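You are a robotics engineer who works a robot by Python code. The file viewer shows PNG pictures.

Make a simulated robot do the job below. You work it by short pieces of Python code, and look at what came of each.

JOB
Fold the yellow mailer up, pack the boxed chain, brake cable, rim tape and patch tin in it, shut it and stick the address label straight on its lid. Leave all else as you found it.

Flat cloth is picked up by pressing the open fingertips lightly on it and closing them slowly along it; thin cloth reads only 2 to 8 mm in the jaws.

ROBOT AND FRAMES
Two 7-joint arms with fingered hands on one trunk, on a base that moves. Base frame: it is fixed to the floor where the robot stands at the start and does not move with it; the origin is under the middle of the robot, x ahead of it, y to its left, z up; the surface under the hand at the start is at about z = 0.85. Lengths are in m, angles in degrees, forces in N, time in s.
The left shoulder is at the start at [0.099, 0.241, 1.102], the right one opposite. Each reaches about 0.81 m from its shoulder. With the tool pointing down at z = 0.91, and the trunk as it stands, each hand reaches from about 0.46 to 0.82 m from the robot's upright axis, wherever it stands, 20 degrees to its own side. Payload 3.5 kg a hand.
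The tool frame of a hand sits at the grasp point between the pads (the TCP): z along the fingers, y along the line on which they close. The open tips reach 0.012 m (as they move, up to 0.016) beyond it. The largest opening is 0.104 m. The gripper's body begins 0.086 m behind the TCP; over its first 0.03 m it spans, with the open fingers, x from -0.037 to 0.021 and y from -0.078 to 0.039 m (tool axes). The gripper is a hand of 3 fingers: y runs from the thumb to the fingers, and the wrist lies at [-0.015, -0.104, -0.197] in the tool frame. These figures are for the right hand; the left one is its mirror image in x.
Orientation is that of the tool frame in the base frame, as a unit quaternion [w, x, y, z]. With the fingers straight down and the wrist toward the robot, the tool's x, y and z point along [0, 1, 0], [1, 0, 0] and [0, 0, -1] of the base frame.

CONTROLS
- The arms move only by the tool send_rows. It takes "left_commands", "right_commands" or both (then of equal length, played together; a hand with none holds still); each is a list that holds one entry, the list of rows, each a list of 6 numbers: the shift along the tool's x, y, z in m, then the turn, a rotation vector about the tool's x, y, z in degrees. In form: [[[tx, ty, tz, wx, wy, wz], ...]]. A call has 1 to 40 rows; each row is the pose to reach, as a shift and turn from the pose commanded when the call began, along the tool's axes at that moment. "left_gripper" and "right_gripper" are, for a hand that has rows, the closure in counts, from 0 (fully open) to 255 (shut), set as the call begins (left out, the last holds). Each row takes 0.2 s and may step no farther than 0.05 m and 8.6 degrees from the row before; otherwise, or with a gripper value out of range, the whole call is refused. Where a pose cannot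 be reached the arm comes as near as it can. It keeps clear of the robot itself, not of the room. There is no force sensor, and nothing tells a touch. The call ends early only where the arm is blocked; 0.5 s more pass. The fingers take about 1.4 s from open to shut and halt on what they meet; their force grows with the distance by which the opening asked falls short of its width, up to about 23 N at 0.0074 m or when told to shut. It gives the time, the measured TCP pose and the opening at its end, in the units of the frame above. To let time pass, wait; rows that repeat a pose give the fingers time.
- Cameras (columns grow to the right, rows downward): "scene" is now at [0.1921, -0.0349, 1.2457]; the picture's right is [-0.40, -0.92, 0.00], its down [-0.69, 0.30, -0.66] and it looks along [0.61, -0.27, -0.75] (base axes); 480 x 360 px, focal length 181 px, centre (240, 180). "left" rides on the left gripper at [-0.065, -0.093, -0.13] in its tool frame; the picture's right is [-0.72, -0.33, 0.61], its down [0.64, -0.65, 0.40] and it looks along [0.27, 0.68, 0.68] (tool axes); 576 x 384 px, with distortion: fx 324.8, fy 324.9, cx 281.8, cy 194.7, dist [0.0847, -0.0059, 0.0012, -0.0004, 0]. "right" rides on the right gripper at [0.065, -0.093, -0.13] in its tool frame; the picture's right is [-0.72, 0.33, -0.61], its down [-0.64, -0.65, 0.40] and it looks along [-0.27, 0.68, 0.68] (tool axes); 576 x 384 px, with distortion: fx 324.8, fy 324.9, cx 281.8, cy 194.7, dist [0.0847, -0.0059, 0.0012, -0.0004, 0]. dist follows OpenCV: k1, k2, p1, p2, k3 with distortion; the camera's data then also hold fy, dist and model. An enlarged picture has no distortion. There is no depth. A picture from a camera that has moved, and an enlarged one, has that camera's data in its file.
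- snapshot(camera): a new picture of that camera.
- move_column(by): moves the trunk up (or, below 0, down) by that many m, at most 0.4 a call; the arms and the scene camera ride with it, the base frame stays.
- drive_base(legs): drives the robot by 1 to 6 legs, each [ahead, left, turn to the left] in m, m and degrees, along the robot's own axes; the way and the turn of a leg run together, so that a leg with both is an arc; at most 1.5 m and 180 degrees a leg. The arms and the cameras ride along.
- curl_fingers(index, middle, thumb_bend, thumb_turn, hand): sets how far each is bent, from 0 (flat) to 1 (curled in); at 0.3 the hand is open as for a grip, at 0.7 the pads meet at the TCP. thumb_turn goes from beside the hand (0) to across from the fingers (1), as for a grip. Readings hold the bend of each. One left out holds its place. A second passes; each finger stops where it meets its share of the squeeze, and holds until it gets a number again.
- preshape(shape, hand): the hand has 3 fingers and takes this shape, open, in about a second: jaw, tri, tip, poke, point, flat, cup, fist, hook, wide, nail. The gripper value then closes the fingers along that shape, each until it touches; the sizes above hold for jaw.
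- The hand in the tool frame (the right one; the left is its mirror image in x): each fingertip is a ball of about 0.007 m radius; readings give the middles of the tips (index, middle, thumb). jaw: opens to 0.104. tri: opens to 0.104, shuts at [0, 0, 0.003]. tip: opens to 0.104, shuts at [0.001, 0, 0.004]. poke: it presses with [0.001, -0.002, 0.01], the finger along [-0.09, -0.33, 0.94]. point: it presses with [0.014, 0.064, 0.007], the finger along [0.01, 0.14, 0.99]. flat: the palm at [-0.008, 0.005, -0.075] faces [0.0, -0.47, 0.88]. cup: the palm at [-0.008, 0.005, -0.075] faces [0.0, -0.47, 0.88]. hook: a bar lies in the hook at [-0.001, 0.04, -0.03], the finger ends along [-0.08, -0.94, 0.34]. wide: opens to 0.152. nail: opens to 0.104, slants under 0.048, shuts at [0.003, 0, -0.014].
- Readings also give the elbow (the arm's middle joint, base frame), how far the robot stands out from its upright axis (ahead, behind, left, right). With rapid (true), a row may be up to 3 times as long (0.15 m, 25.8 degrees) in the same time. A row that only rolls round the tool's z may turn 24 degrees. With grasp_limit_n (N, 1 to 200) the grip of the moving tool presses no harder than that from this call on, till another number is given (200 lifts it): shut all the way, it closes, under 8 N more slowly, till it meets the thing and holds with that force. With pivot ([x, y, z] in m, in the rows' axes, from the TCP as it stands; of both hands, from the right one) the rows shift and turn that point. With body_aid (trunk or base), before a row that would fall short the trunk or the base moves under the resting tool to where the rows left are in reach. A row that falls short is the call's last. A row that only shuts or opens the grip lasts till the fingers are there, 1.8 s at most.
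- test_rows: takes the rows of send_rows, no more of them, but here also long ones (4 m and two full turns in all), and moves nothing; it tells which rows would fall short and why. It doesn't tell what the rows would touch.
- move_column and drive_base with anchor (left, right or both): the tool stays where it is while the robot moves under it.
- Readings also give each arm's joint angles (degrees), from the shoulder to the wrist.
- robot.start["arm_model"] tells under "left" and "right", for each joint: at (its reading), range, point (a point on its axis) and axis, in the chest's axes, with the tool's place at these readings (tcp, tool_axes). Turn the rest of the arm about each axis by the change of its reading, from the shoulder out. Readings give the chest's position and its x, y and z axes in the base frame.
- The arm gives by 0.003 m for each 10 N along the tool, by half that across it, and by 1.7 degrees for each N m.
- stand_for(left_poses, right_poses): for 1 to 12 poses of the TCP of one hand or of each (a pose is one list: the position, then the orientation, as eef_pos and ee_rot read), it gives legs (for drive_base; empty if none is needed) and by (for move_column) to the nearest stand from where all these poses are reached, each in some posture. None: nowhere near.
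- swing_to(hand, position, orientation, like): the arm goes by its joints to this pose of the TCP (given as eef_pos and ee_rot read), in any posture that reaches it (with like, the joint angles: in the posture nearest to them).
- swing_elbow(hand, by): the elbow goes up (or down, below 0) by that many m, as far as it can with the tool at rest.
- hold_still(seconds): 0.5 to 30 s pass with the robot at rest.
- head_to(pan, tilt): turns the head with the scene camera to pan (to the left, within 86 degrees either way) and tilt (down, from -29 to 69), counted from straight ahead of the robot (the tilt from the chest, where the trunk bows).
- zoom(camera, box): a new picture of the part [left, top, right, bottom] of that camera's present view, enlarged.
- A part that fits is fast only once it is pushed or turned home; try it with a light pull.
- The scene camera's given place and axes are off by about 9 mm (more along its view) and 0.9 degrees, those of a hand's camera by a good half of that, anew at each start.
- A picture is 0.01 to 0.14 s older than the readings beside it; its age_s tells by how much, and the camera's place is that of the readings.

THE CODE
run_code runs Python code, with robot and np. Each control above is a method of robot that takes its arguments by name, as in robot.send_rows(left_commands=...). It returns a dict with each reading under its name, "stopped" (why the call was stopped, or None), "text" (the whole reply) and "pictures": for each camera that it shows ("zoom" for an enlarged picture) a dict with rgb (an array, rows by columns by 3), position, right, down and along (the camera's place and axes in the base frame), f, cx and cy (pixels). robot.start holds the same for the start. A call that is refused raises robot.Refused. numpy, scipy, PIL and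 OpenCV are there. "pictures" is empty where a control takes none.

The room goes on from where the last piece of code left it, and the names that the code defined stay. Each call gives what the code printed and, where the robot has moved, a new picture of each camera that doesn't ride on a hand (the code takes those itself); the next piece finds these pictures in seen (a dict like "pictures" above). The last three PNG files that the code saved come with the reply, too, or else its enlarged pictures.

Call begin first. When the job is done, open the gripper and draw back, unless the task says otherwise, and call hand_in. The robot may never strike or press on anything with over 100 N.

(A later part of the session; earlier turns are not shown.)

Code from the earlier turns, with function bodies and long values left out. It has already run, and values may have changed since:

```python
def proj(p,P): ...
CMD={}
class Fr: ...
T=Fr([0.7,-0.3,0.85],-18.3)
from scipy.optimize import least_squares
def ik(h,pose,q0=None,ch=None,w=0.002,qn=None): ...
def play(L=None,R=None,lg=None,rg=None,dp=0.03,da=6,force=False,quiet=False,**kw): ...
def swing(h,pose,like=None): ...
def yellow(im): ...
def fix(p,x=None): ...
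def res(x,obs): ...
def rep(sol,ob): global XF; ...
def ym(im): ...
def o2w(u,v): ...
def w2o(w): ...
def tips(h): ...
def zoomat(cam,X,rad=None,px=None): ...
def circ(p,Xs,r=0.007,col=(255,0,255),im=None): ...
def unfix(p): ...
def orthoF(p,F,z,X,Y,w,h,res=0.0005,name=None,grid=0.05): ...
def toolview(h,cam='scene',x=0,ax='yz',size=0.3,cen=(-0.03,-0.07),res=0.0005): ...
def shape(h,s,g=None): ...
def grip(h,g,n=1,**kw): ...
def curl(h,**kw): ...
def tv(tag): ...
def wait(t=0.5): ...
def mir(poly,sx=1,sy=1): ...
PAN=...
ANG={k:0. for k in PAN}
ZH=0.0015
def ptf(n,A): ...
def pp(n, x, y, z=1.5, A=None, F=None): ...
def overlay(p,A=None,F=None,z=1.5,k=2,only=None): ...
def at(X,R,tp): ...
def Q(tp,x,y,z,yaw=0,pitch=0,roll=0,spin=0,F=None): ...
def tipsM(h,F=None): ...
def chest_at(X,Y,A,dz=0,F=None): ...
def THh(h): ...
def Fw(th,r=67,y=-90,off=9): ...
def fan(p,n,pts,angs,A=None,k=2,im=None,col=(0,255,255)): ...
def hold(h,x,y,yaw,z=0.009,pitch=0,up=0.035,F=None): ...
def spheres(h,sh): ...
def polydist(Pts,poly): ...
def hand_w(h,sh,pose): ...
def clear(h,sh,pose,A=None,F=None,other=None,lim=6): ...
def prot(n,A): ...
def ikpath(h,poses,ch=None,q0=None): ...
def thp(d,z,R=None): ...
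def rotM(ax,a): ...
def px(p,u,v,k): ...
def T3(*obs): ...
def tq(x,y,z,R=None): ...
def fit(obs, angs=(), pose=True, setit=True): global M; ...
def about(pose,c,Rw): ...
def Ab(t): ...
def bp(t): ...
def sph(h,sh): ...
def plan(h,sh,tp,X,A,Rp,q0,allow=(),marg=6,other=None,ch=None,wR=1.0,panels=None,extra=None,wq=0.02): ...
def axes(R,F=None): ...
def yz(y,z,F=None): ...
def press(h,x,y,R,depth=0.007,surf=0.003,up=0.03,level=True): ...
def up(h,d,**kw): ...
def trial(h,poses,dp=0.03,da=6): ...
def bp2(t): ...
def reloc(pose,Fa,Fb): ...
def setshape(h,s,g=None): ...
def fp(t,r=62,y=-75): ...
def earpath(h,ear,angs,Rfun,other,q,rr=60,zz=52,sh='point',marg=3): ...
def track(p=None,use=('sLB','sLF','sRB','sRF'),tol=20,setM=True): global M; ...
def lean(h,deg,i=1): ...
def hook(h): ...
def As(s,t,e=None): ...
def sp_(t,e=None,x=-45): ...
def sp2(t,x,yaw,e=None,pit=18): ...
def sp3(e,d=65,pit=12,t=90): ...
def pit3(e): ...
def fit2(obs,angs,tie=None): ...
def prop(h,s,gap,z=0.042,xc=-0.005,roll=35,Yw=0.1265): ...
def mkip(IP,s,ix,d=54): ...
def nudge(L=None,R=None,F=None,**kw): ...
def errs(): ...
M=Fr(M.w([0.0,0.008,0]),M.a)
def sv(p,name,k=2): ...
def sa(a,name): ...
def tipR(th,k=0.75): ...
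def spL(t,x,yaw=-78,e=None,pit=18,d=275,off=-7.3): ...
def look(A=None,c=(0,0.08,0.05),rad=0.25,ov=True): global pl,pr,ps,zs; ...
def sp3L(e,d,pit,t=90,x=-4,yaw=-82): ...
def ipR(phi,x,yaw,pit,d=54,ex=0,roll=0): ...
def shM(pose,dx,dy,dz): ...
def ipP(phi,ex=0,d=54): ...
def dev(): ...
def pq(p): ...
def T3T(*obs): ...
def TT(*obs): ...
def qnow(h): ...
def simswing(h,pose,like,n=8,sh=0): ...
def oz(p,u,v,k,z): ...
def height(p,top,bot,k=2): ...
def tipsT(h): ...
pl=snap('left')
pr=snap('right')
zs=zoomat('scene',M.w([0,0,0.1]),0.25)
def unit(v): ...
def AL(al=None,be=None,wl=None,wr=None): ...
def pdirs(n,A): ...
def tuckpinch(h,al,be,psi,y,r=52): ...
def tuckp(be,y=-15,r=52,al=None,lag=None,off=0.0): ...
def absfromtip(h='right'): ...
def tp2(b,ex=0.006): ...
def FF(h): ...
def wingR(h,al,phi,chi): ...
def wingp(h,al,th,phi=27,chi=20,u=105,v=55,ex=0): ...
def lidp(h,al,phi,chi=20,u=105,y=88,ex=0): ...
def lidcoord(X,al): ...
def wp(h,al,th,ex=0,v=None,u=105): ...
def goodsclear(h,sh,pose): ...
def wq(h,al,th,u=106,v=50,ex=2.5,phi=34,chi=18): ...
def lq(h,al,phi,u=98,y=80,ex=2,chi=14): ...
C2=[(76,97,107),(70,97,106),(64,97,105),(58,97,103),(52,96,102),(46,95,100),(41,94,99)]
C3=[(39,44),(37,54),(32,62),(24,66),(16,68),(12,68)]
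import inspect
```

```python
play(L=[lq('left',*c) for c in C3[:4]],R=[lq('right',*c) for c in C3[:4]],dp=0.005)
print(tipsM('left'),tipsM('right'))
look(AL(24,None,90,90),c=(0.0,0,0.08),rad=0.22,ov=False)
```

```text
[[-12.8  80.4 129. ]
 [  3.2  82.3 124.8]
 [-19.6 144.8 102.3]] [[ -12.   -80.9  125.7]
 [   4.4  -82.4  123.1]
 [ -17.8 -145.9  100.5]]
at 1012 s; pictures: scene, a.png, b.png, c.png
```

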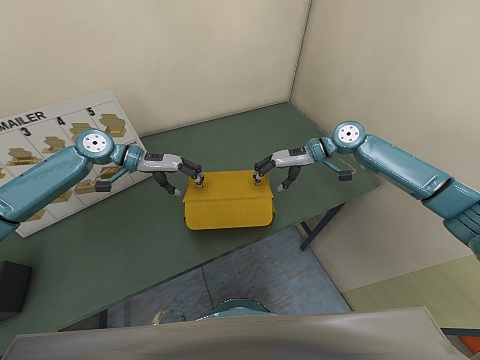

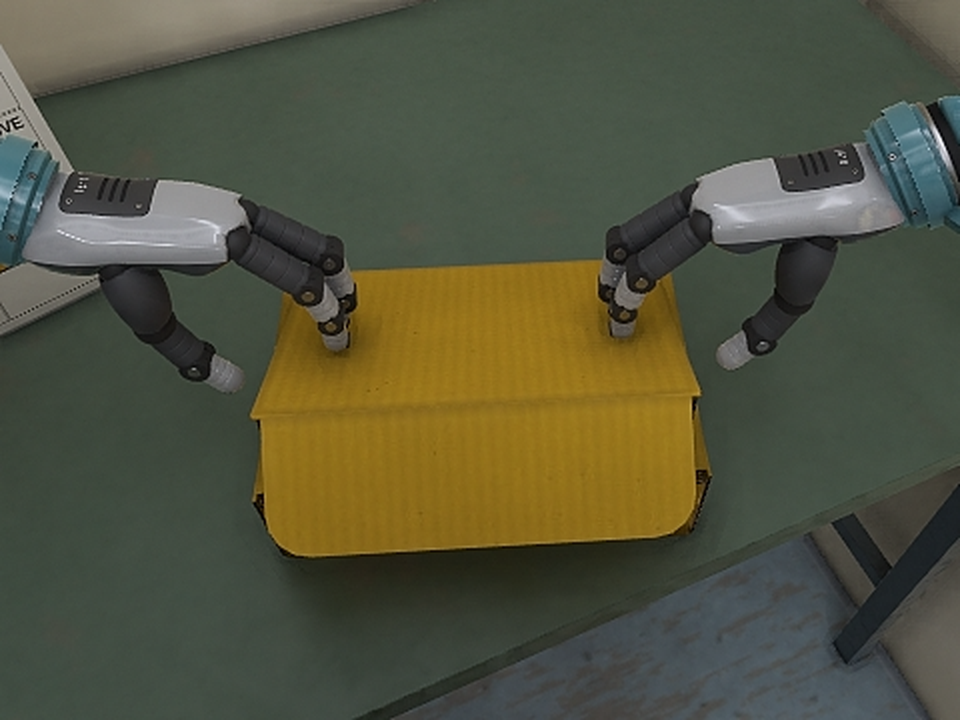

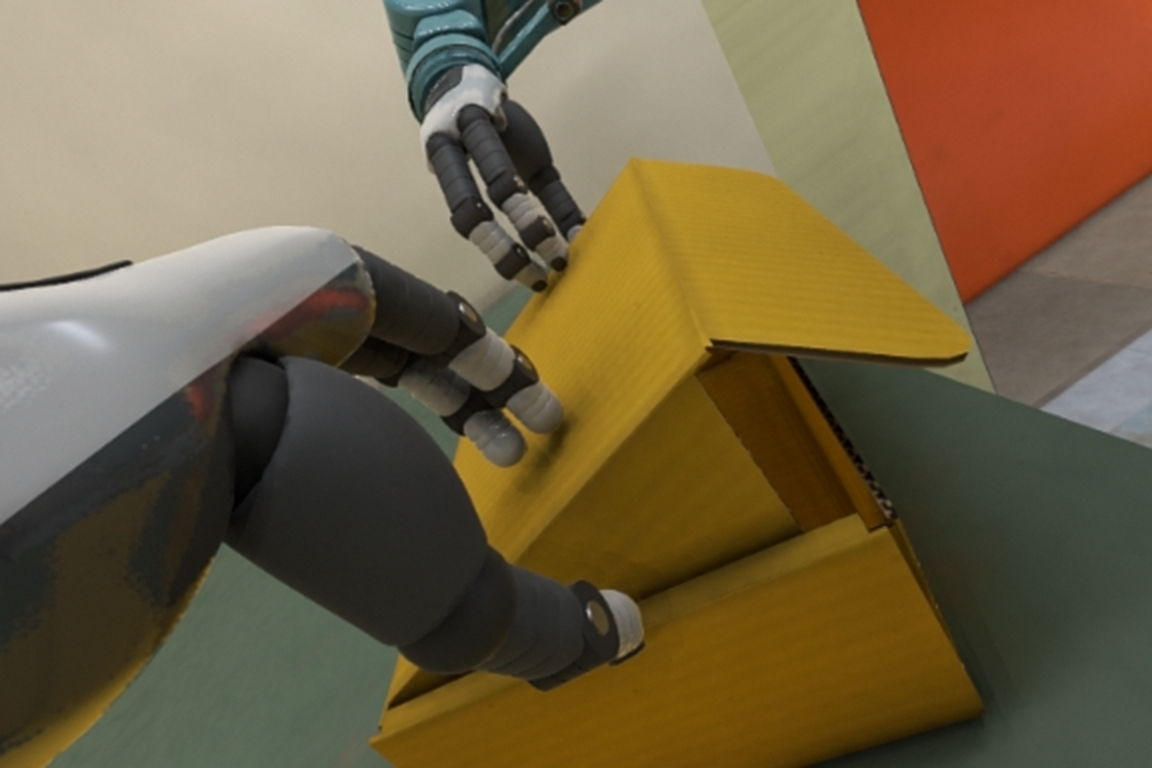

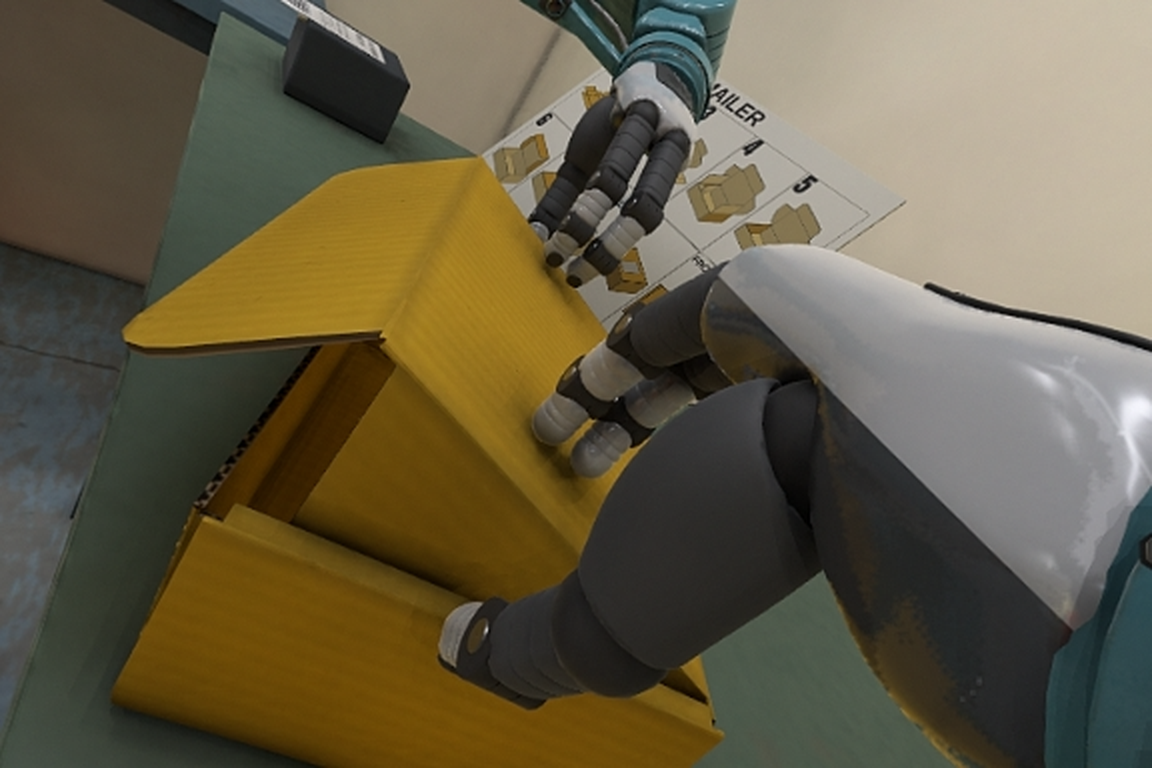

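```python
cs=[(30,66),(36,66),(42,66)]
play(L=[lq('left',*c) for c in cs],R=[lq('right',*c) for c in cs],dp=0.005)
wait(1)
print(tipsM('left'),tipsM('right'))
look(AL(42,None,90,90),c=(0.0,0,0.08),rad=0.22,ov=True)
```

```text
[[  6.1  79.4 155.6]
 [ 20.1  81.4 146.9]
 [ -8.4 144.  132.4]] [[   7.8  -81.7  153.5]
 [  22.6  -83.1  145.9]
 [  -5.4 -146.7  131.3]]
at 1015 s; pictures: scene, a.png, b.png, c.png
```

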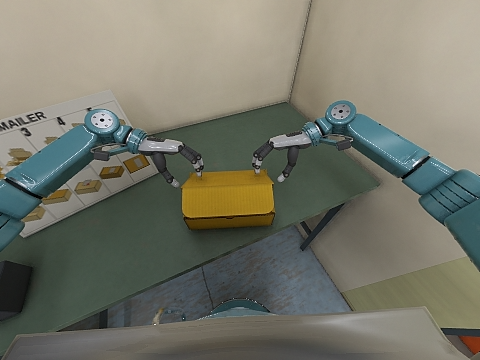

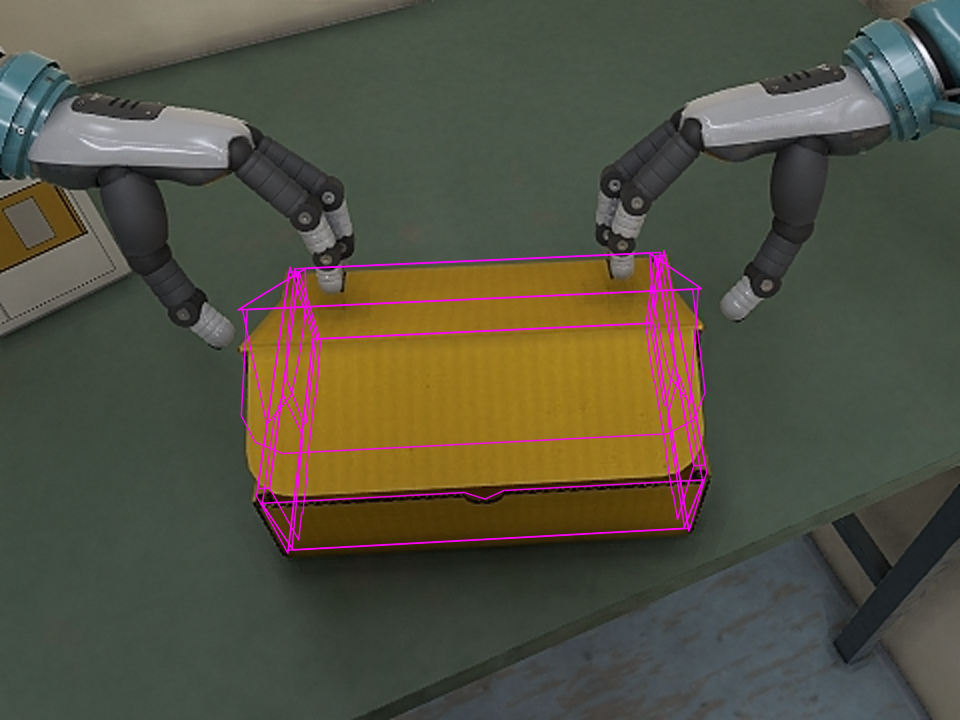

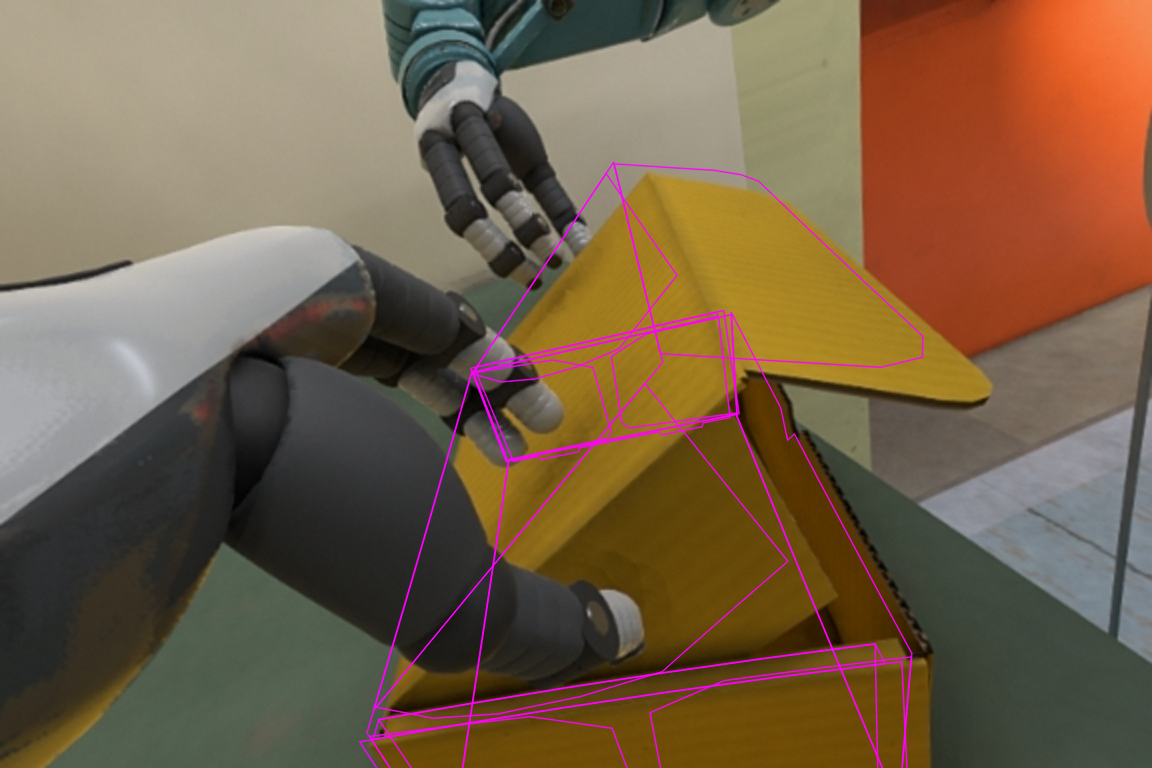

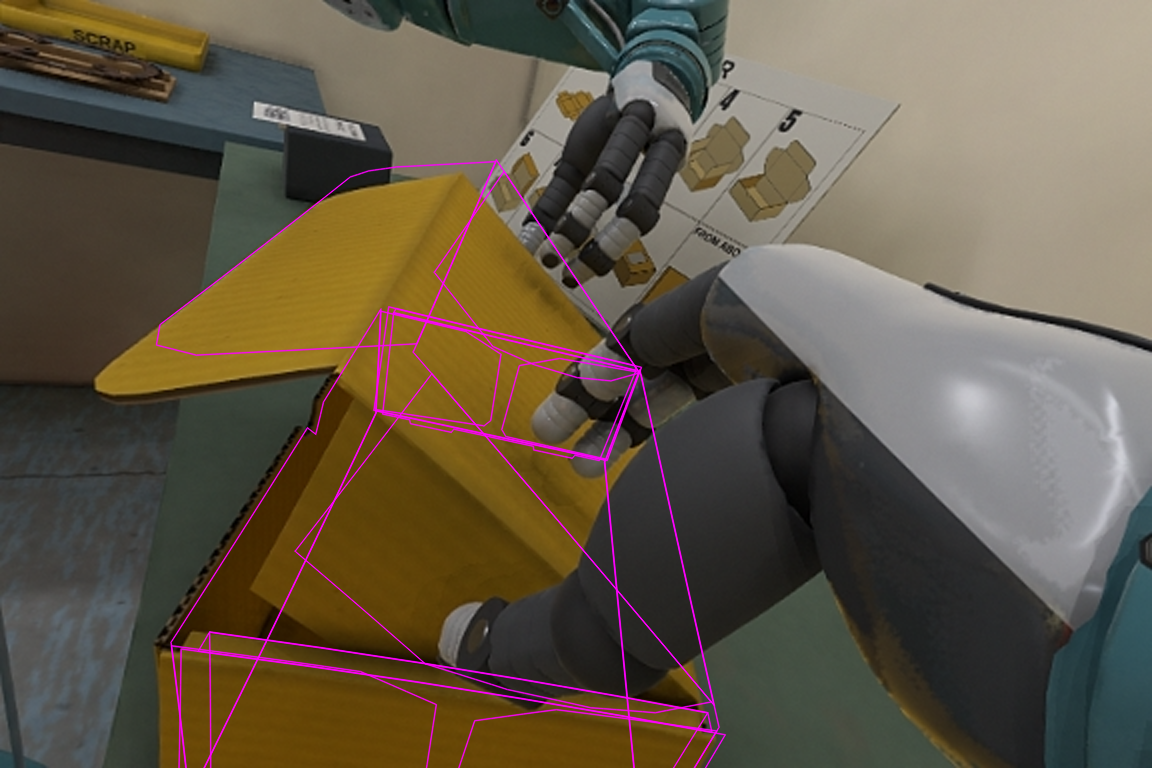

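```python
play(L=[shM(CMD['left'],0.0,0.05,0.03)],R=[shM(CMD['right'],0.0,-0.05,0.03)],dp=0.02)
wait(1)
look(AL(35,57,90,90),c=(0.0,0,0.08),rad=0.2,ov=False)
print(ANG); print({k:v[3] for k,v in PAN.items() if k in('F','B','lid','tuck','wL')})
```

```text
{'base': 0.0, 'F': 85.62219324762962, 'B': 89.5, 'lid': 4.206468796019219, 'tuck': 60.37896396880147, 'eFL': 90, 'eBL': 90, 'wL': 57.32617309824066, 'oL': 90, 'sL': 90, 'iL': 90, 'eFR': 90, 'eBR': 90, 'wR': 59.1072453655172, 'oR': 90.34774163710654, 'sR': 90, 'iR': 90}
{'F': [(-81, -122), (-81, 122), (-158.5, 122), (-158.5, 11), (-147.5, 0), (-158.5, -11), (-158.5, -122)], 'B': [(81, -122), (81, 122), (159, 122), (159, -122)], 'lid': [(159, -114.5), (159, 114.5), (317, 114.5), (317, -114.5)], 'tuck': [(317, -110), (317, 110), (370, 110), (383, 103), (389, 90), (389, -90), (383, -103), (370, -110)], 'wL': [(161, 114.5), (166, 133), (180, 150), (203, 168), (228, 182.5), (286, 182.5), (310, 114.5)]}
at 1017 s; pictures: scene, a.png, b.png, c.png
```

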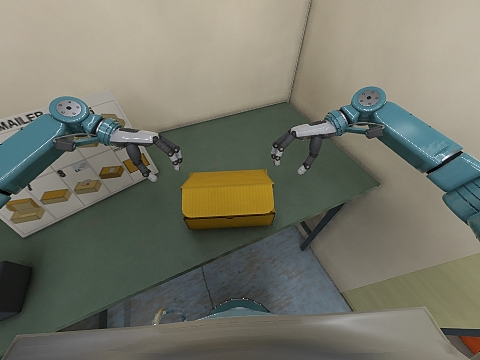

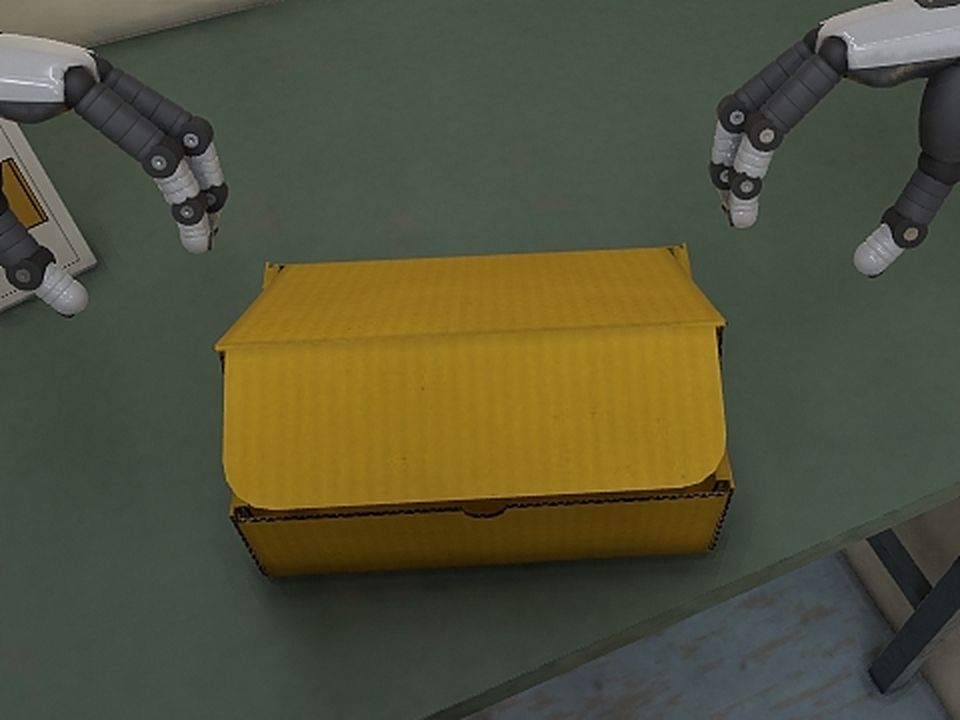

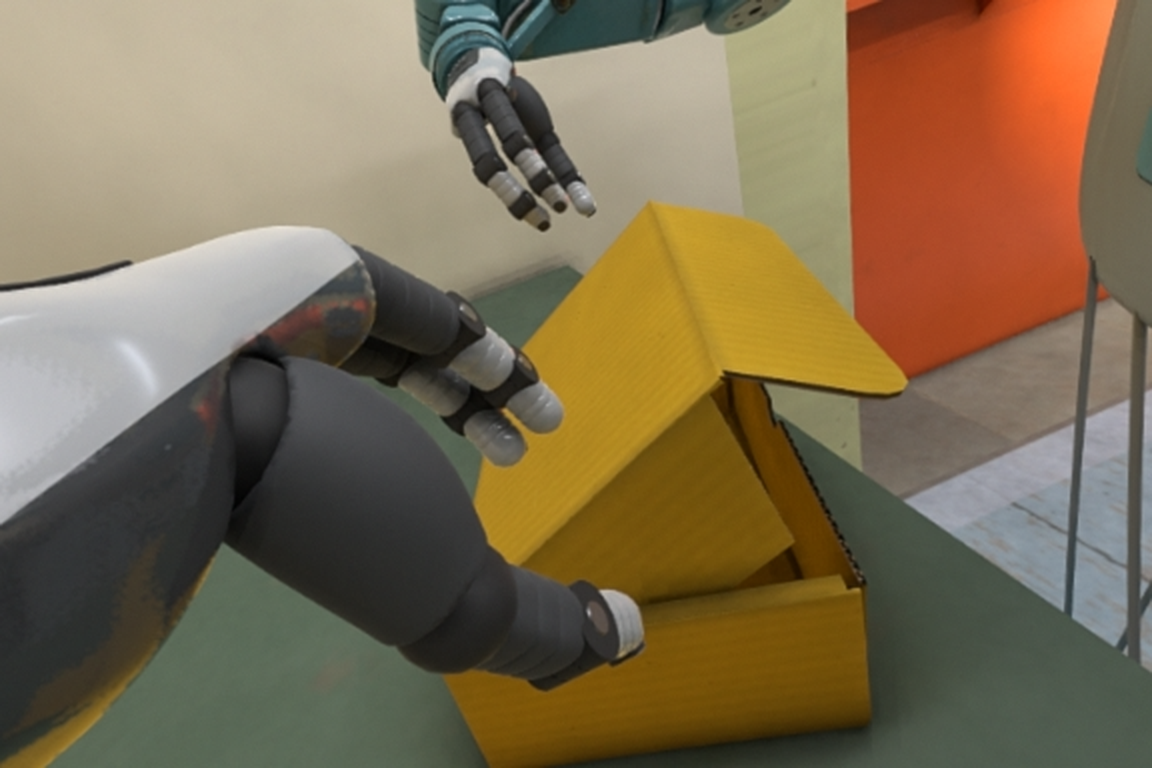

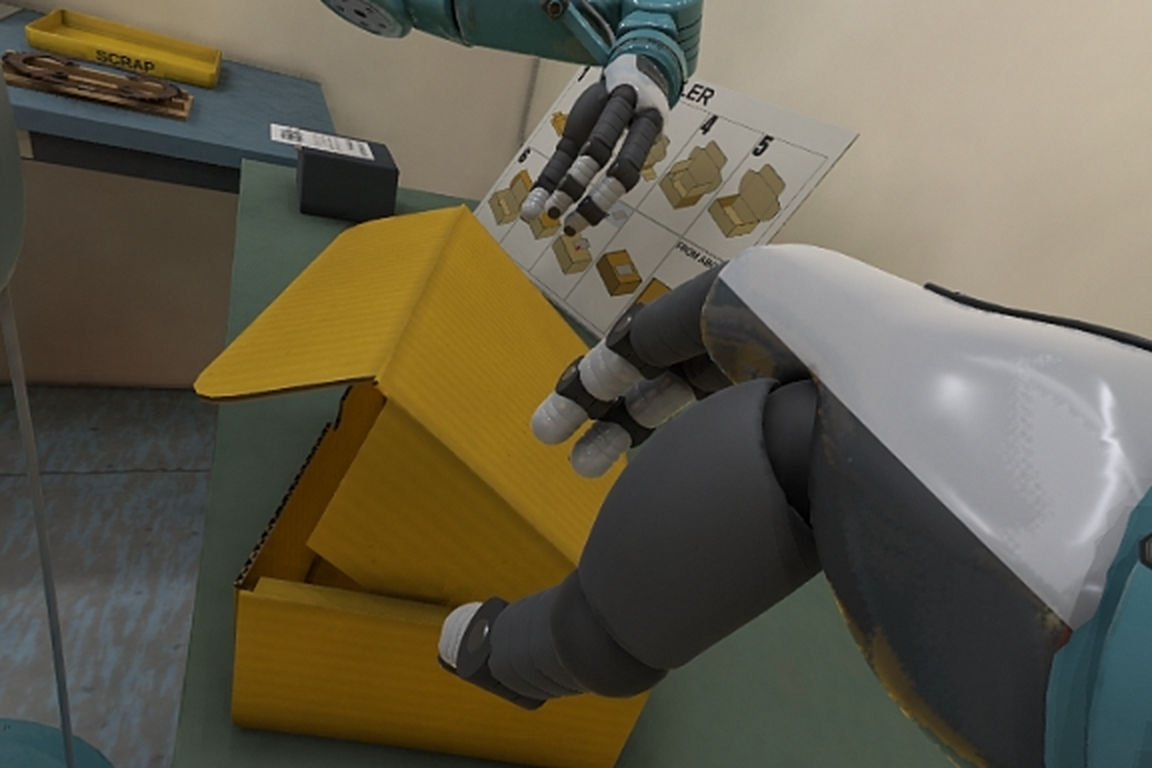

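```python
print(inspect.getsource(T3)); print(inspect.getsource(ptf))
T3((pl,722,374,2),(pr,465,205,2),(zs,216,348,2))
T3((pl,651,201,2),(pr,377,380,2),(zs,726,323,2))
ANG.update(AL(35,57,90,90))
fit([(pl,722,374,2,'lid',317,114.5,0),(pr,465,205,2,'lid',317,114.5,0),(zs,216,348,2,'lid',317,114.5,0),
(pl,651,201,2,'lid',317,-114.5,0),(pr,377,380,2,'lid',317,-114.5,0),(zs,726,323,2,'lid',317,-114.5,0),
(pl,862,589,2,'oL',-83,203.5,0),(pl,871,724,2,'oL',-83,125,0),(pr,238,591,2,'oR',-83,-203.5,0),(pr,233,724,2,'oR',-83,-125,0),
(zs,265,263,2,'oL',83,203.5,0),(zs,686,244,2,'oR',83,-203.5,0),(pl,907,382,2,'tuck',389,90,0),(pr,194,387,2,'tuck',389,-90,0)],('lid','tuck'))
print('alpha',180-ANG['B']-ANG['lid'])
sa(overlay(zs,None,k=2),'a.png'); sa(overlay(pl,None,k=2),'b.png'); sa(overlay(pr,None,k=2),'c.png')
```

```text
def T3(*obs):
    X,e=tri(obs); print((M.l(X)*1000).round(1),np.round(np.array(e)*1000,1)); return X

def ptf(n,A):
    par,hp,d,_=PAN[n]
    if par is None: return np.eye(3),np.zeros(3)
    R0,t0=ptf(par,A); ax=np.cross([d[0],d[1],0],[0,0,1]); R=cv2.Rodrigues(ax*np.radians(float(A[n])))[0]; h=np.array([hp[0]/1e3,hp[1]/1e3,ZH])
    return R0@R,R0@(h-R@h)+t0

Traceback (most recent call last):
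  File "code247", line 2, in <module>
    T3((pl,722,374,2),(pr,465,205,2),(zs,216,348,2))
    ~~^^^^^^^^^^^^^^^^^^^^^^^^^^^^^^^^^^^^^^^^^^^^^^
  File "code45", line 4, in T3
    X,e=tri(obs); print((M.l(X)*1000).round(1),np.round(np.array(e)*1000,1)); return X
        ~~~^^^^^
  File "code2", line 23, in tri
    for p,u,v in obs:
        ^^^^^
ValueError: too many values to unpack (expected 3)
at 1017 s; pictures: none, as the robot has not moved
```

```python
T3(px(pl,722,374,2),px(pr,465,205,2),px(zs,216,348,2))
T3(px(pl,651,201,2),px(pr,377,380,2),px(zs,726,323,2))
ANG.update(AL(35,57,90,90))
fit([(pl,722,374,2,'lid',317,114.5,0),(pr,465,205,2,'lid',317,114.5,0),(zs,216,348,2,'lid',317,114.5,0),
(pl,651,201,2,'lid',317,-114.5,0),(pr,377,380,2,'lid',317,-114.5,0),(zs,726,323,2,'lid',317,-114.5,0),
(pl,862,589,2,'oL',-83,203.5,0),(pl,871,724,2,'oL',-83,125,0),(pr,238,591,2,'oR',-83,-203.5,0),(pr,233,724,2,'oR',-83,-125,0),
(zs,265,263,2,'oL',83,203.5,0),(zs,686,244,2,'oR',83,-203.5,0),(pl,907,382,2,'tuck',389,90,0),(pr,194,387,2,'tuck',389,-90,0)],('lid','tuck'))
print('alpha',180-ANG['B']-ANG['lid'],ZH)
sa(overlay(zs,None,k=2),'a.png'); sa(overlay(pl,None,k=2),'b.png'); sa(overlay(pr,None,k=2),'c.png')
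```

```text
[-49.4 111.9 172.3] [4.8 3.6 2.7]
[ -49.3 -115.4  173.4] [4.9 4.1 1.2]
dpose [-1.1 -2.9 -1.2] {'lid': 55.2, 'tuck': 60.6} res [4.9 6.2 5.7 4.4 6.9 1.2 7.3 8.5 5.3 7.6 6.7 3.2 5.  3. ]
alpha 35.31609935978788 0.0015
at 1017 s; pictures: a.png, b.png, c.png
```

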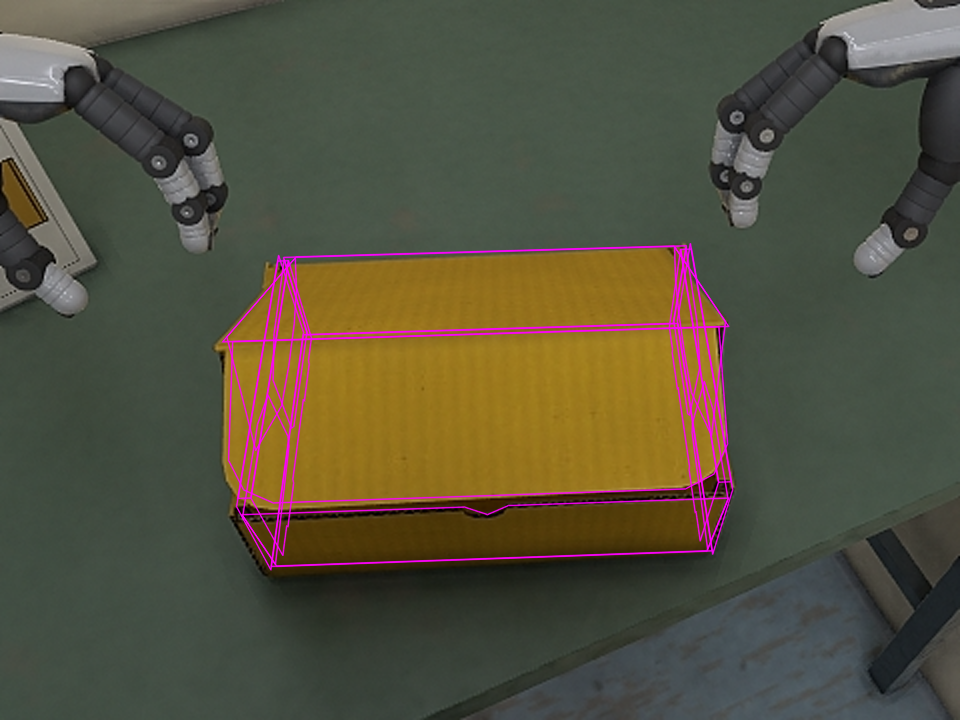

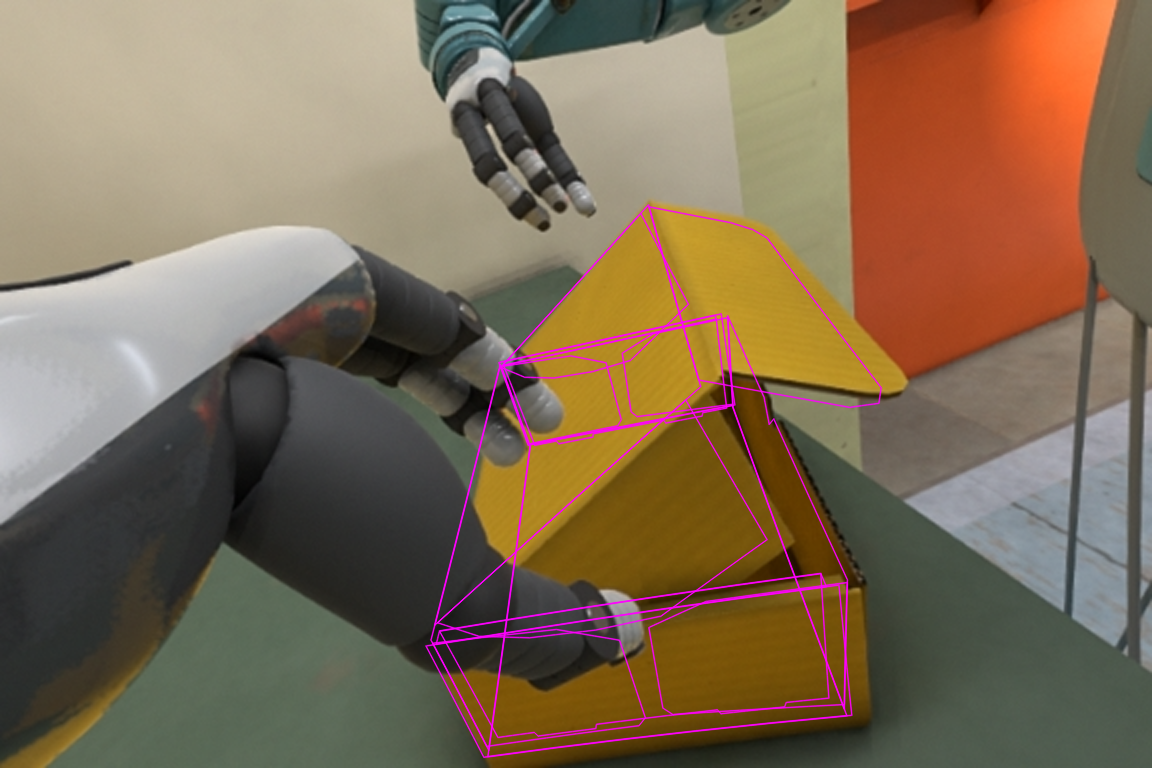

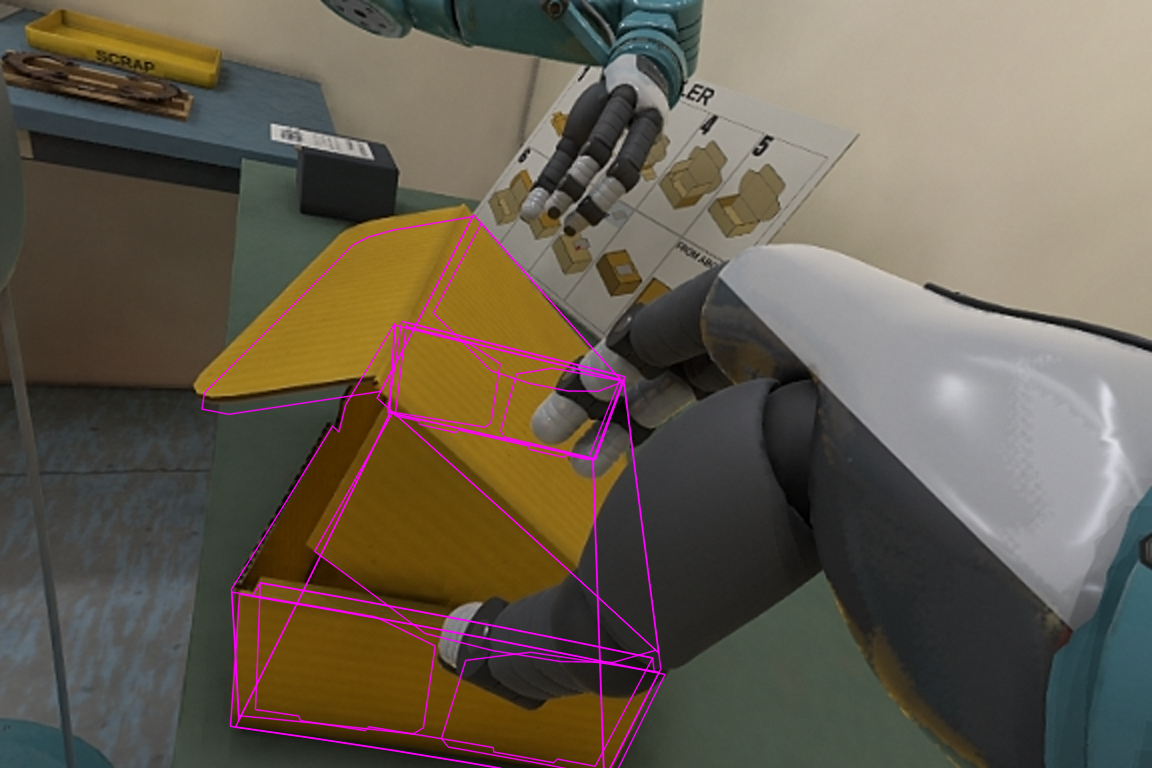

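```python
OB=[(pl,722,374,2,'lid',317,114.5,0),(pr,465,205,2,'lid',317,114.5,0),(zs,216,348,2,'lid',317,114.5,0),
(pl,651,201,2,'lid',317,-114.5,0),(pr,377,380,2,'lid',317,-114.5,0),(zs,726,323,2,'lid',317,-114.5,0),
(pl,862,589,2,'oL',-83,203.5,0),(pl,871,724,2,'oL',-83,125,0),(pr,238,591,2,'oR',-83,-203.5,0),(pr,233,724,2,'oR',-83,-125,0),
(zs,265,263,2,'oL',83,203.5,0),(zs,686,244,2,'oR',83,-203.5,0),(pl,907,382,2,'tuck',389,90,0),(pr,194,387,2,'tuck',389,-90,0)]
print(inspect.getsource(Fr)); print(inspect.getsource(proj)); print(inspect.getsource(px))
def fit(obs,angs=(),pose=True,setit=True):
    global M
    def mk(x): return (Fr(M.w([x[0]/1e3,x[1]/1e3,0]),M.a+x[2]) if pose else M),dict(zip(angs,x[3:]))
    def f(x):
        F,A=mk(x); r=[]
        for o in obs:
            p,u,v=px(*o[:4]); r+=list(proj(p,pp(o[4],o[5],o[6],o[7] if len(o)>7 else 3,A,F))[0]-[u,v])
        return np.r_[r,x[:3]*1e-3,(x[3:]-x0[3:])*1e-3]
    def J(x): return np.array([(f(x+0.2*e)-f(x-0.2*e))/0.4 for e in np.eye(len(x))]).T
    x0=np.r_[0,0,0,[ANG[a] for a in angs]]; s=least_squares(f,x0,jac=J,loss='soft_l1',f_scale=2)
    F,A=mk(s.x); print('dpose',s.x[:3].round(1),{k:round(float(v),1) for k,v in A.items()},'res',np.linalg.norm(f(s.x)[:2*len(obs)].reshape(-1,2),axis=1).round(1))
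    if setit: M=F; ANG.update({k:float(v) for k,v in A.items()})
fit(OB,('lid','tuck'))
print('alpha',180-ANG['B']-ANG['lid'],T.l(M.o),M.a-T.a)
sa(overlay(zs,None,k=2),'a.png'); sa(overlay(pl,None,k=2),'b.png'); sa(overlay(pr,None,k=2),'c.png')
```

```text
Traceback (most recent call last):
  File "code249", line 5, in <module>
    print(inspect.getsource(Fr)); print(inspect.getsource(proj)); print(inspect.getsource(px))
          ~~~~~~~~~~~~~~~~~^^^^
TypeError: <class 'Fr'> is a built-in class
at 1017 s; pictures: none, as the robot has not moved
```

```python
def fit(obs,angs=(),pose=True,setit=True):
    global M
    def mk(x): return (Fr(M.w([x[0]/1e3,x[1]/1e3,0]),M.a+x[2]) if pose else M),dict(zip(angs,x[3:]))
    def f(x):
        F,A=mk(x); r=[]
        for o in obs:
            p,u,v=px(*o[:4]); r+=list(proj(p,pp(o[4],o[5],o[6],o[7] if len(o)>7 else 3,A,F))[0]-[u,v])
        return np.r_[r,x[:3]*1e-3,(x[3:]-x0[3:])*1e-3]
    def J(x): return np.array([(f(x+0.2*e)-f(x-0.2*e))/0.4 for e in np.eye(len(x))]).T
    x0=np.r_[0,0,0,[ANG[a] for a in angs]]; s=least_squares(f,x0,jac=J,loss='soft_l1',f_scale=2)
    F,A=mk(s.x); print('dpose',s.x[:3].round(1),{k:round(float(v),1) for k,v in A.items()},'res',np.linalg.norm(f(s.x)[:2*len(obs)].reshape(-1,2),axis=1).round(1))
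    if setit: M=F; ANG.update({k:float(v) for k,v in A.items()})
fit(OB,('lid','tuck'))
print('alpha',180-ANG['B']-ANG['lid'],T.l(M.o),M.a-T.a)
sa(overlay(zs,None,k=2),'a.png'); sa(overlay(pl,None,k=2),'b.png'); sa(overlay(pr,None,k=2),'c.png')
```

```text
dpose [-0.1  0.1  0. ] {'lid': 55.1, 'tuck': 60.8} res [4.8 6.2 5.6 4.4 6.8 1.2 7.5 8.7 5.2 7.6 6.5 3.2 5.1 3. ]
alpha 35.357169709656425 [-0.0976 -0.1251  0.    ] -22.621322161657016
at 1017 s; pictures: a.png, b.png, c.png
```

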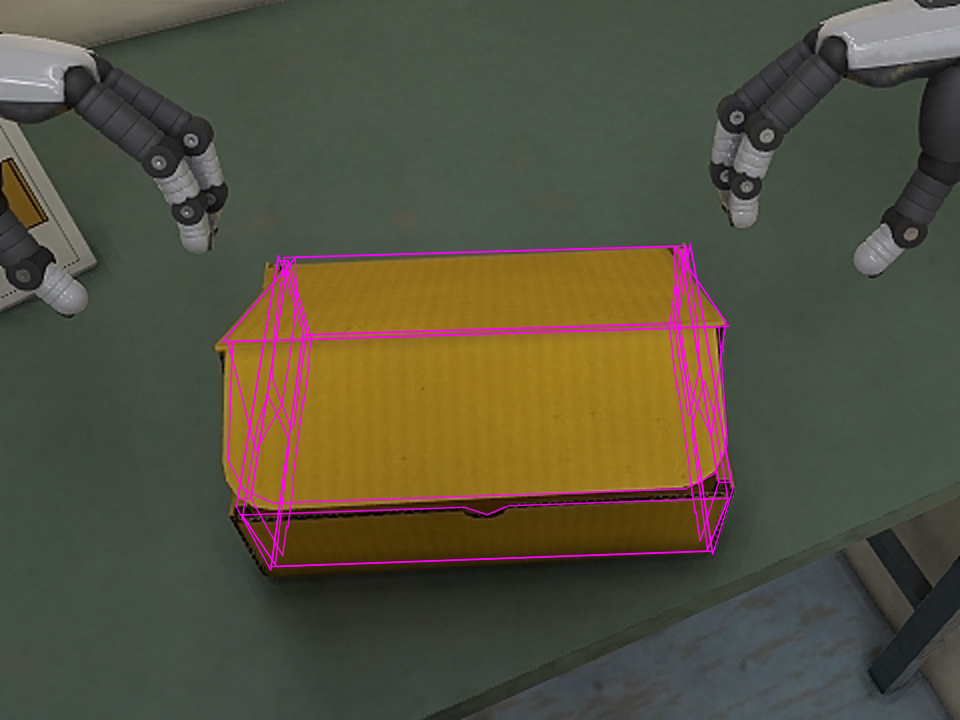

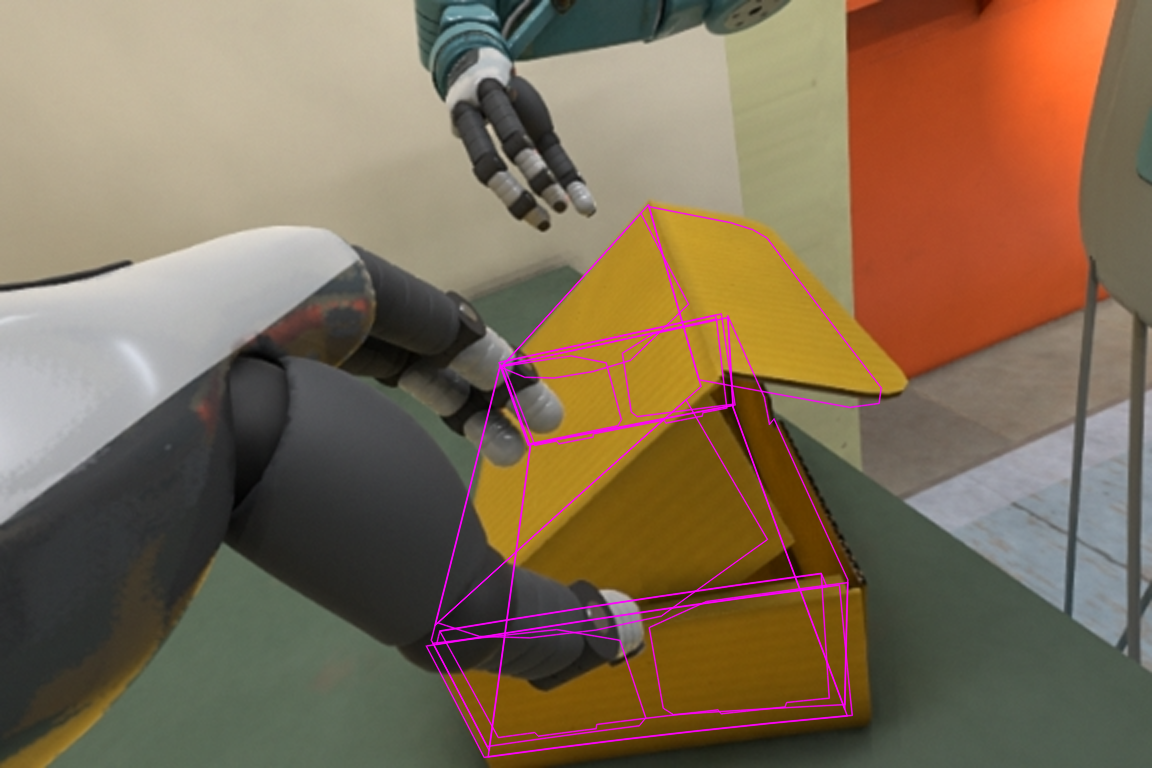

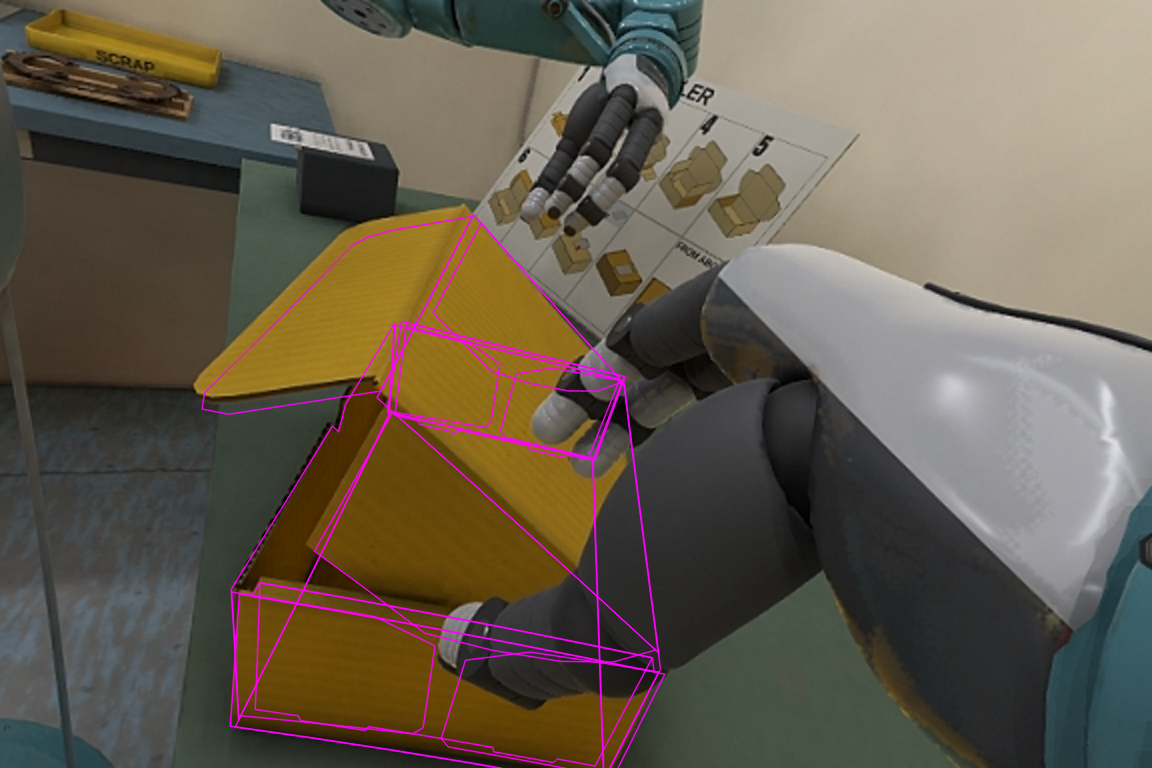

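```python
for o in OB:
    p,u,v=px(*o[:4]); X=pp(o[4],o[5],o[6],o[7]); print(o[1:],(M.l(X)*1000).round(1),((proj(p,X)[0]-[u,v])*2).round(0))
```

```text
(722, 374, 2, 'lid', 317, 114.5, 0) [-46.3 114.5 172.2] [2. 9.]
(465, 205, 2, 'lid', 317, 114.5, 0) [-46.3 114.5 172.2] [12. -1.]
(216, 348, 2, 'lid', 317, 114.5, 0) [-46.3 114.5 172.2] [  6. -10.]
(651, 201, 2, 'lid', 317, -114.5, 0) [ -46.3 -114.5  172.2] [ 9. -1.]
(377, 380, 2, 'lid', 317, -114.5, 0) [ -46.3 -114.5  172.2] [10.  9.]
(726, 323, 2, 'lid', 317, -114.5, 0) [ -46.3 -114.5  172.2] [ 2. -0.]
(862, 589, 2, 'oL', -83, 203.5, 0) [-83.  126.5  80. ] [11. 10.]
(871, 724, 2, 'oL', -83, 125, 0) [-83.  126.5   1.5] [13. 12.]
(238, 591, 2, 'oR', -83, -203.5, 0) [ -83. -126.   80.] [-0. 10.]
(233, 724, 2, 'oR', -83, -125, 0) [ -83.  -126.5    1.5] [-4. 15.]
(265, 263, 2, 'oL', 83, 203.5, 0) [ 83.  126.5  80. ] [10. -8.]
(686, 244, 2, 'oR', 83, -203.5, 0) [  83. -126.   80.] [ 6. -1.]
(907, 382, 2, 'tuck', 389, 90, 0) [-112.9   90.   141.4] [10.  2.]
(194, 387, 2, 'tuck', 389, -90, 0) [-112.9  -90.   141.4] [ 6. -2.]
at 1017 s; pictures: none, as the robot has not moved
```

```python
_fit0=fit
def fit(obs,*a,**k): return _fit0([(fix(o[0]),)+tuple(o[1:]) for o in obs],*a,**k)
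fit(OB,('lid','tuck'))
print('alpha',180-ANG['B']-ANG['lid'],T.l(M.o),M.a-T.a)
sa(overlay(zs,None,k=2),'a.png'); sa(overlay(pl,None,k=2),'b.png'); sa(overlay(pr,None,k=2),'c.png')
```

```text
dpose [-4.5  3.7  1.3] {'lid': 54.9, 'tuck': 60.9} res [4.4 1.4 1.8 1.3 4.4 1.7 0.6 2.  1.7 3.4 0.9 1.5 2.5 2. ]
alpha 35.55769425232544 [-0.1004 -0.12    0.    ] -21.311741388869233
at 1017 s; pictures: a.png, b.png, c.png
```

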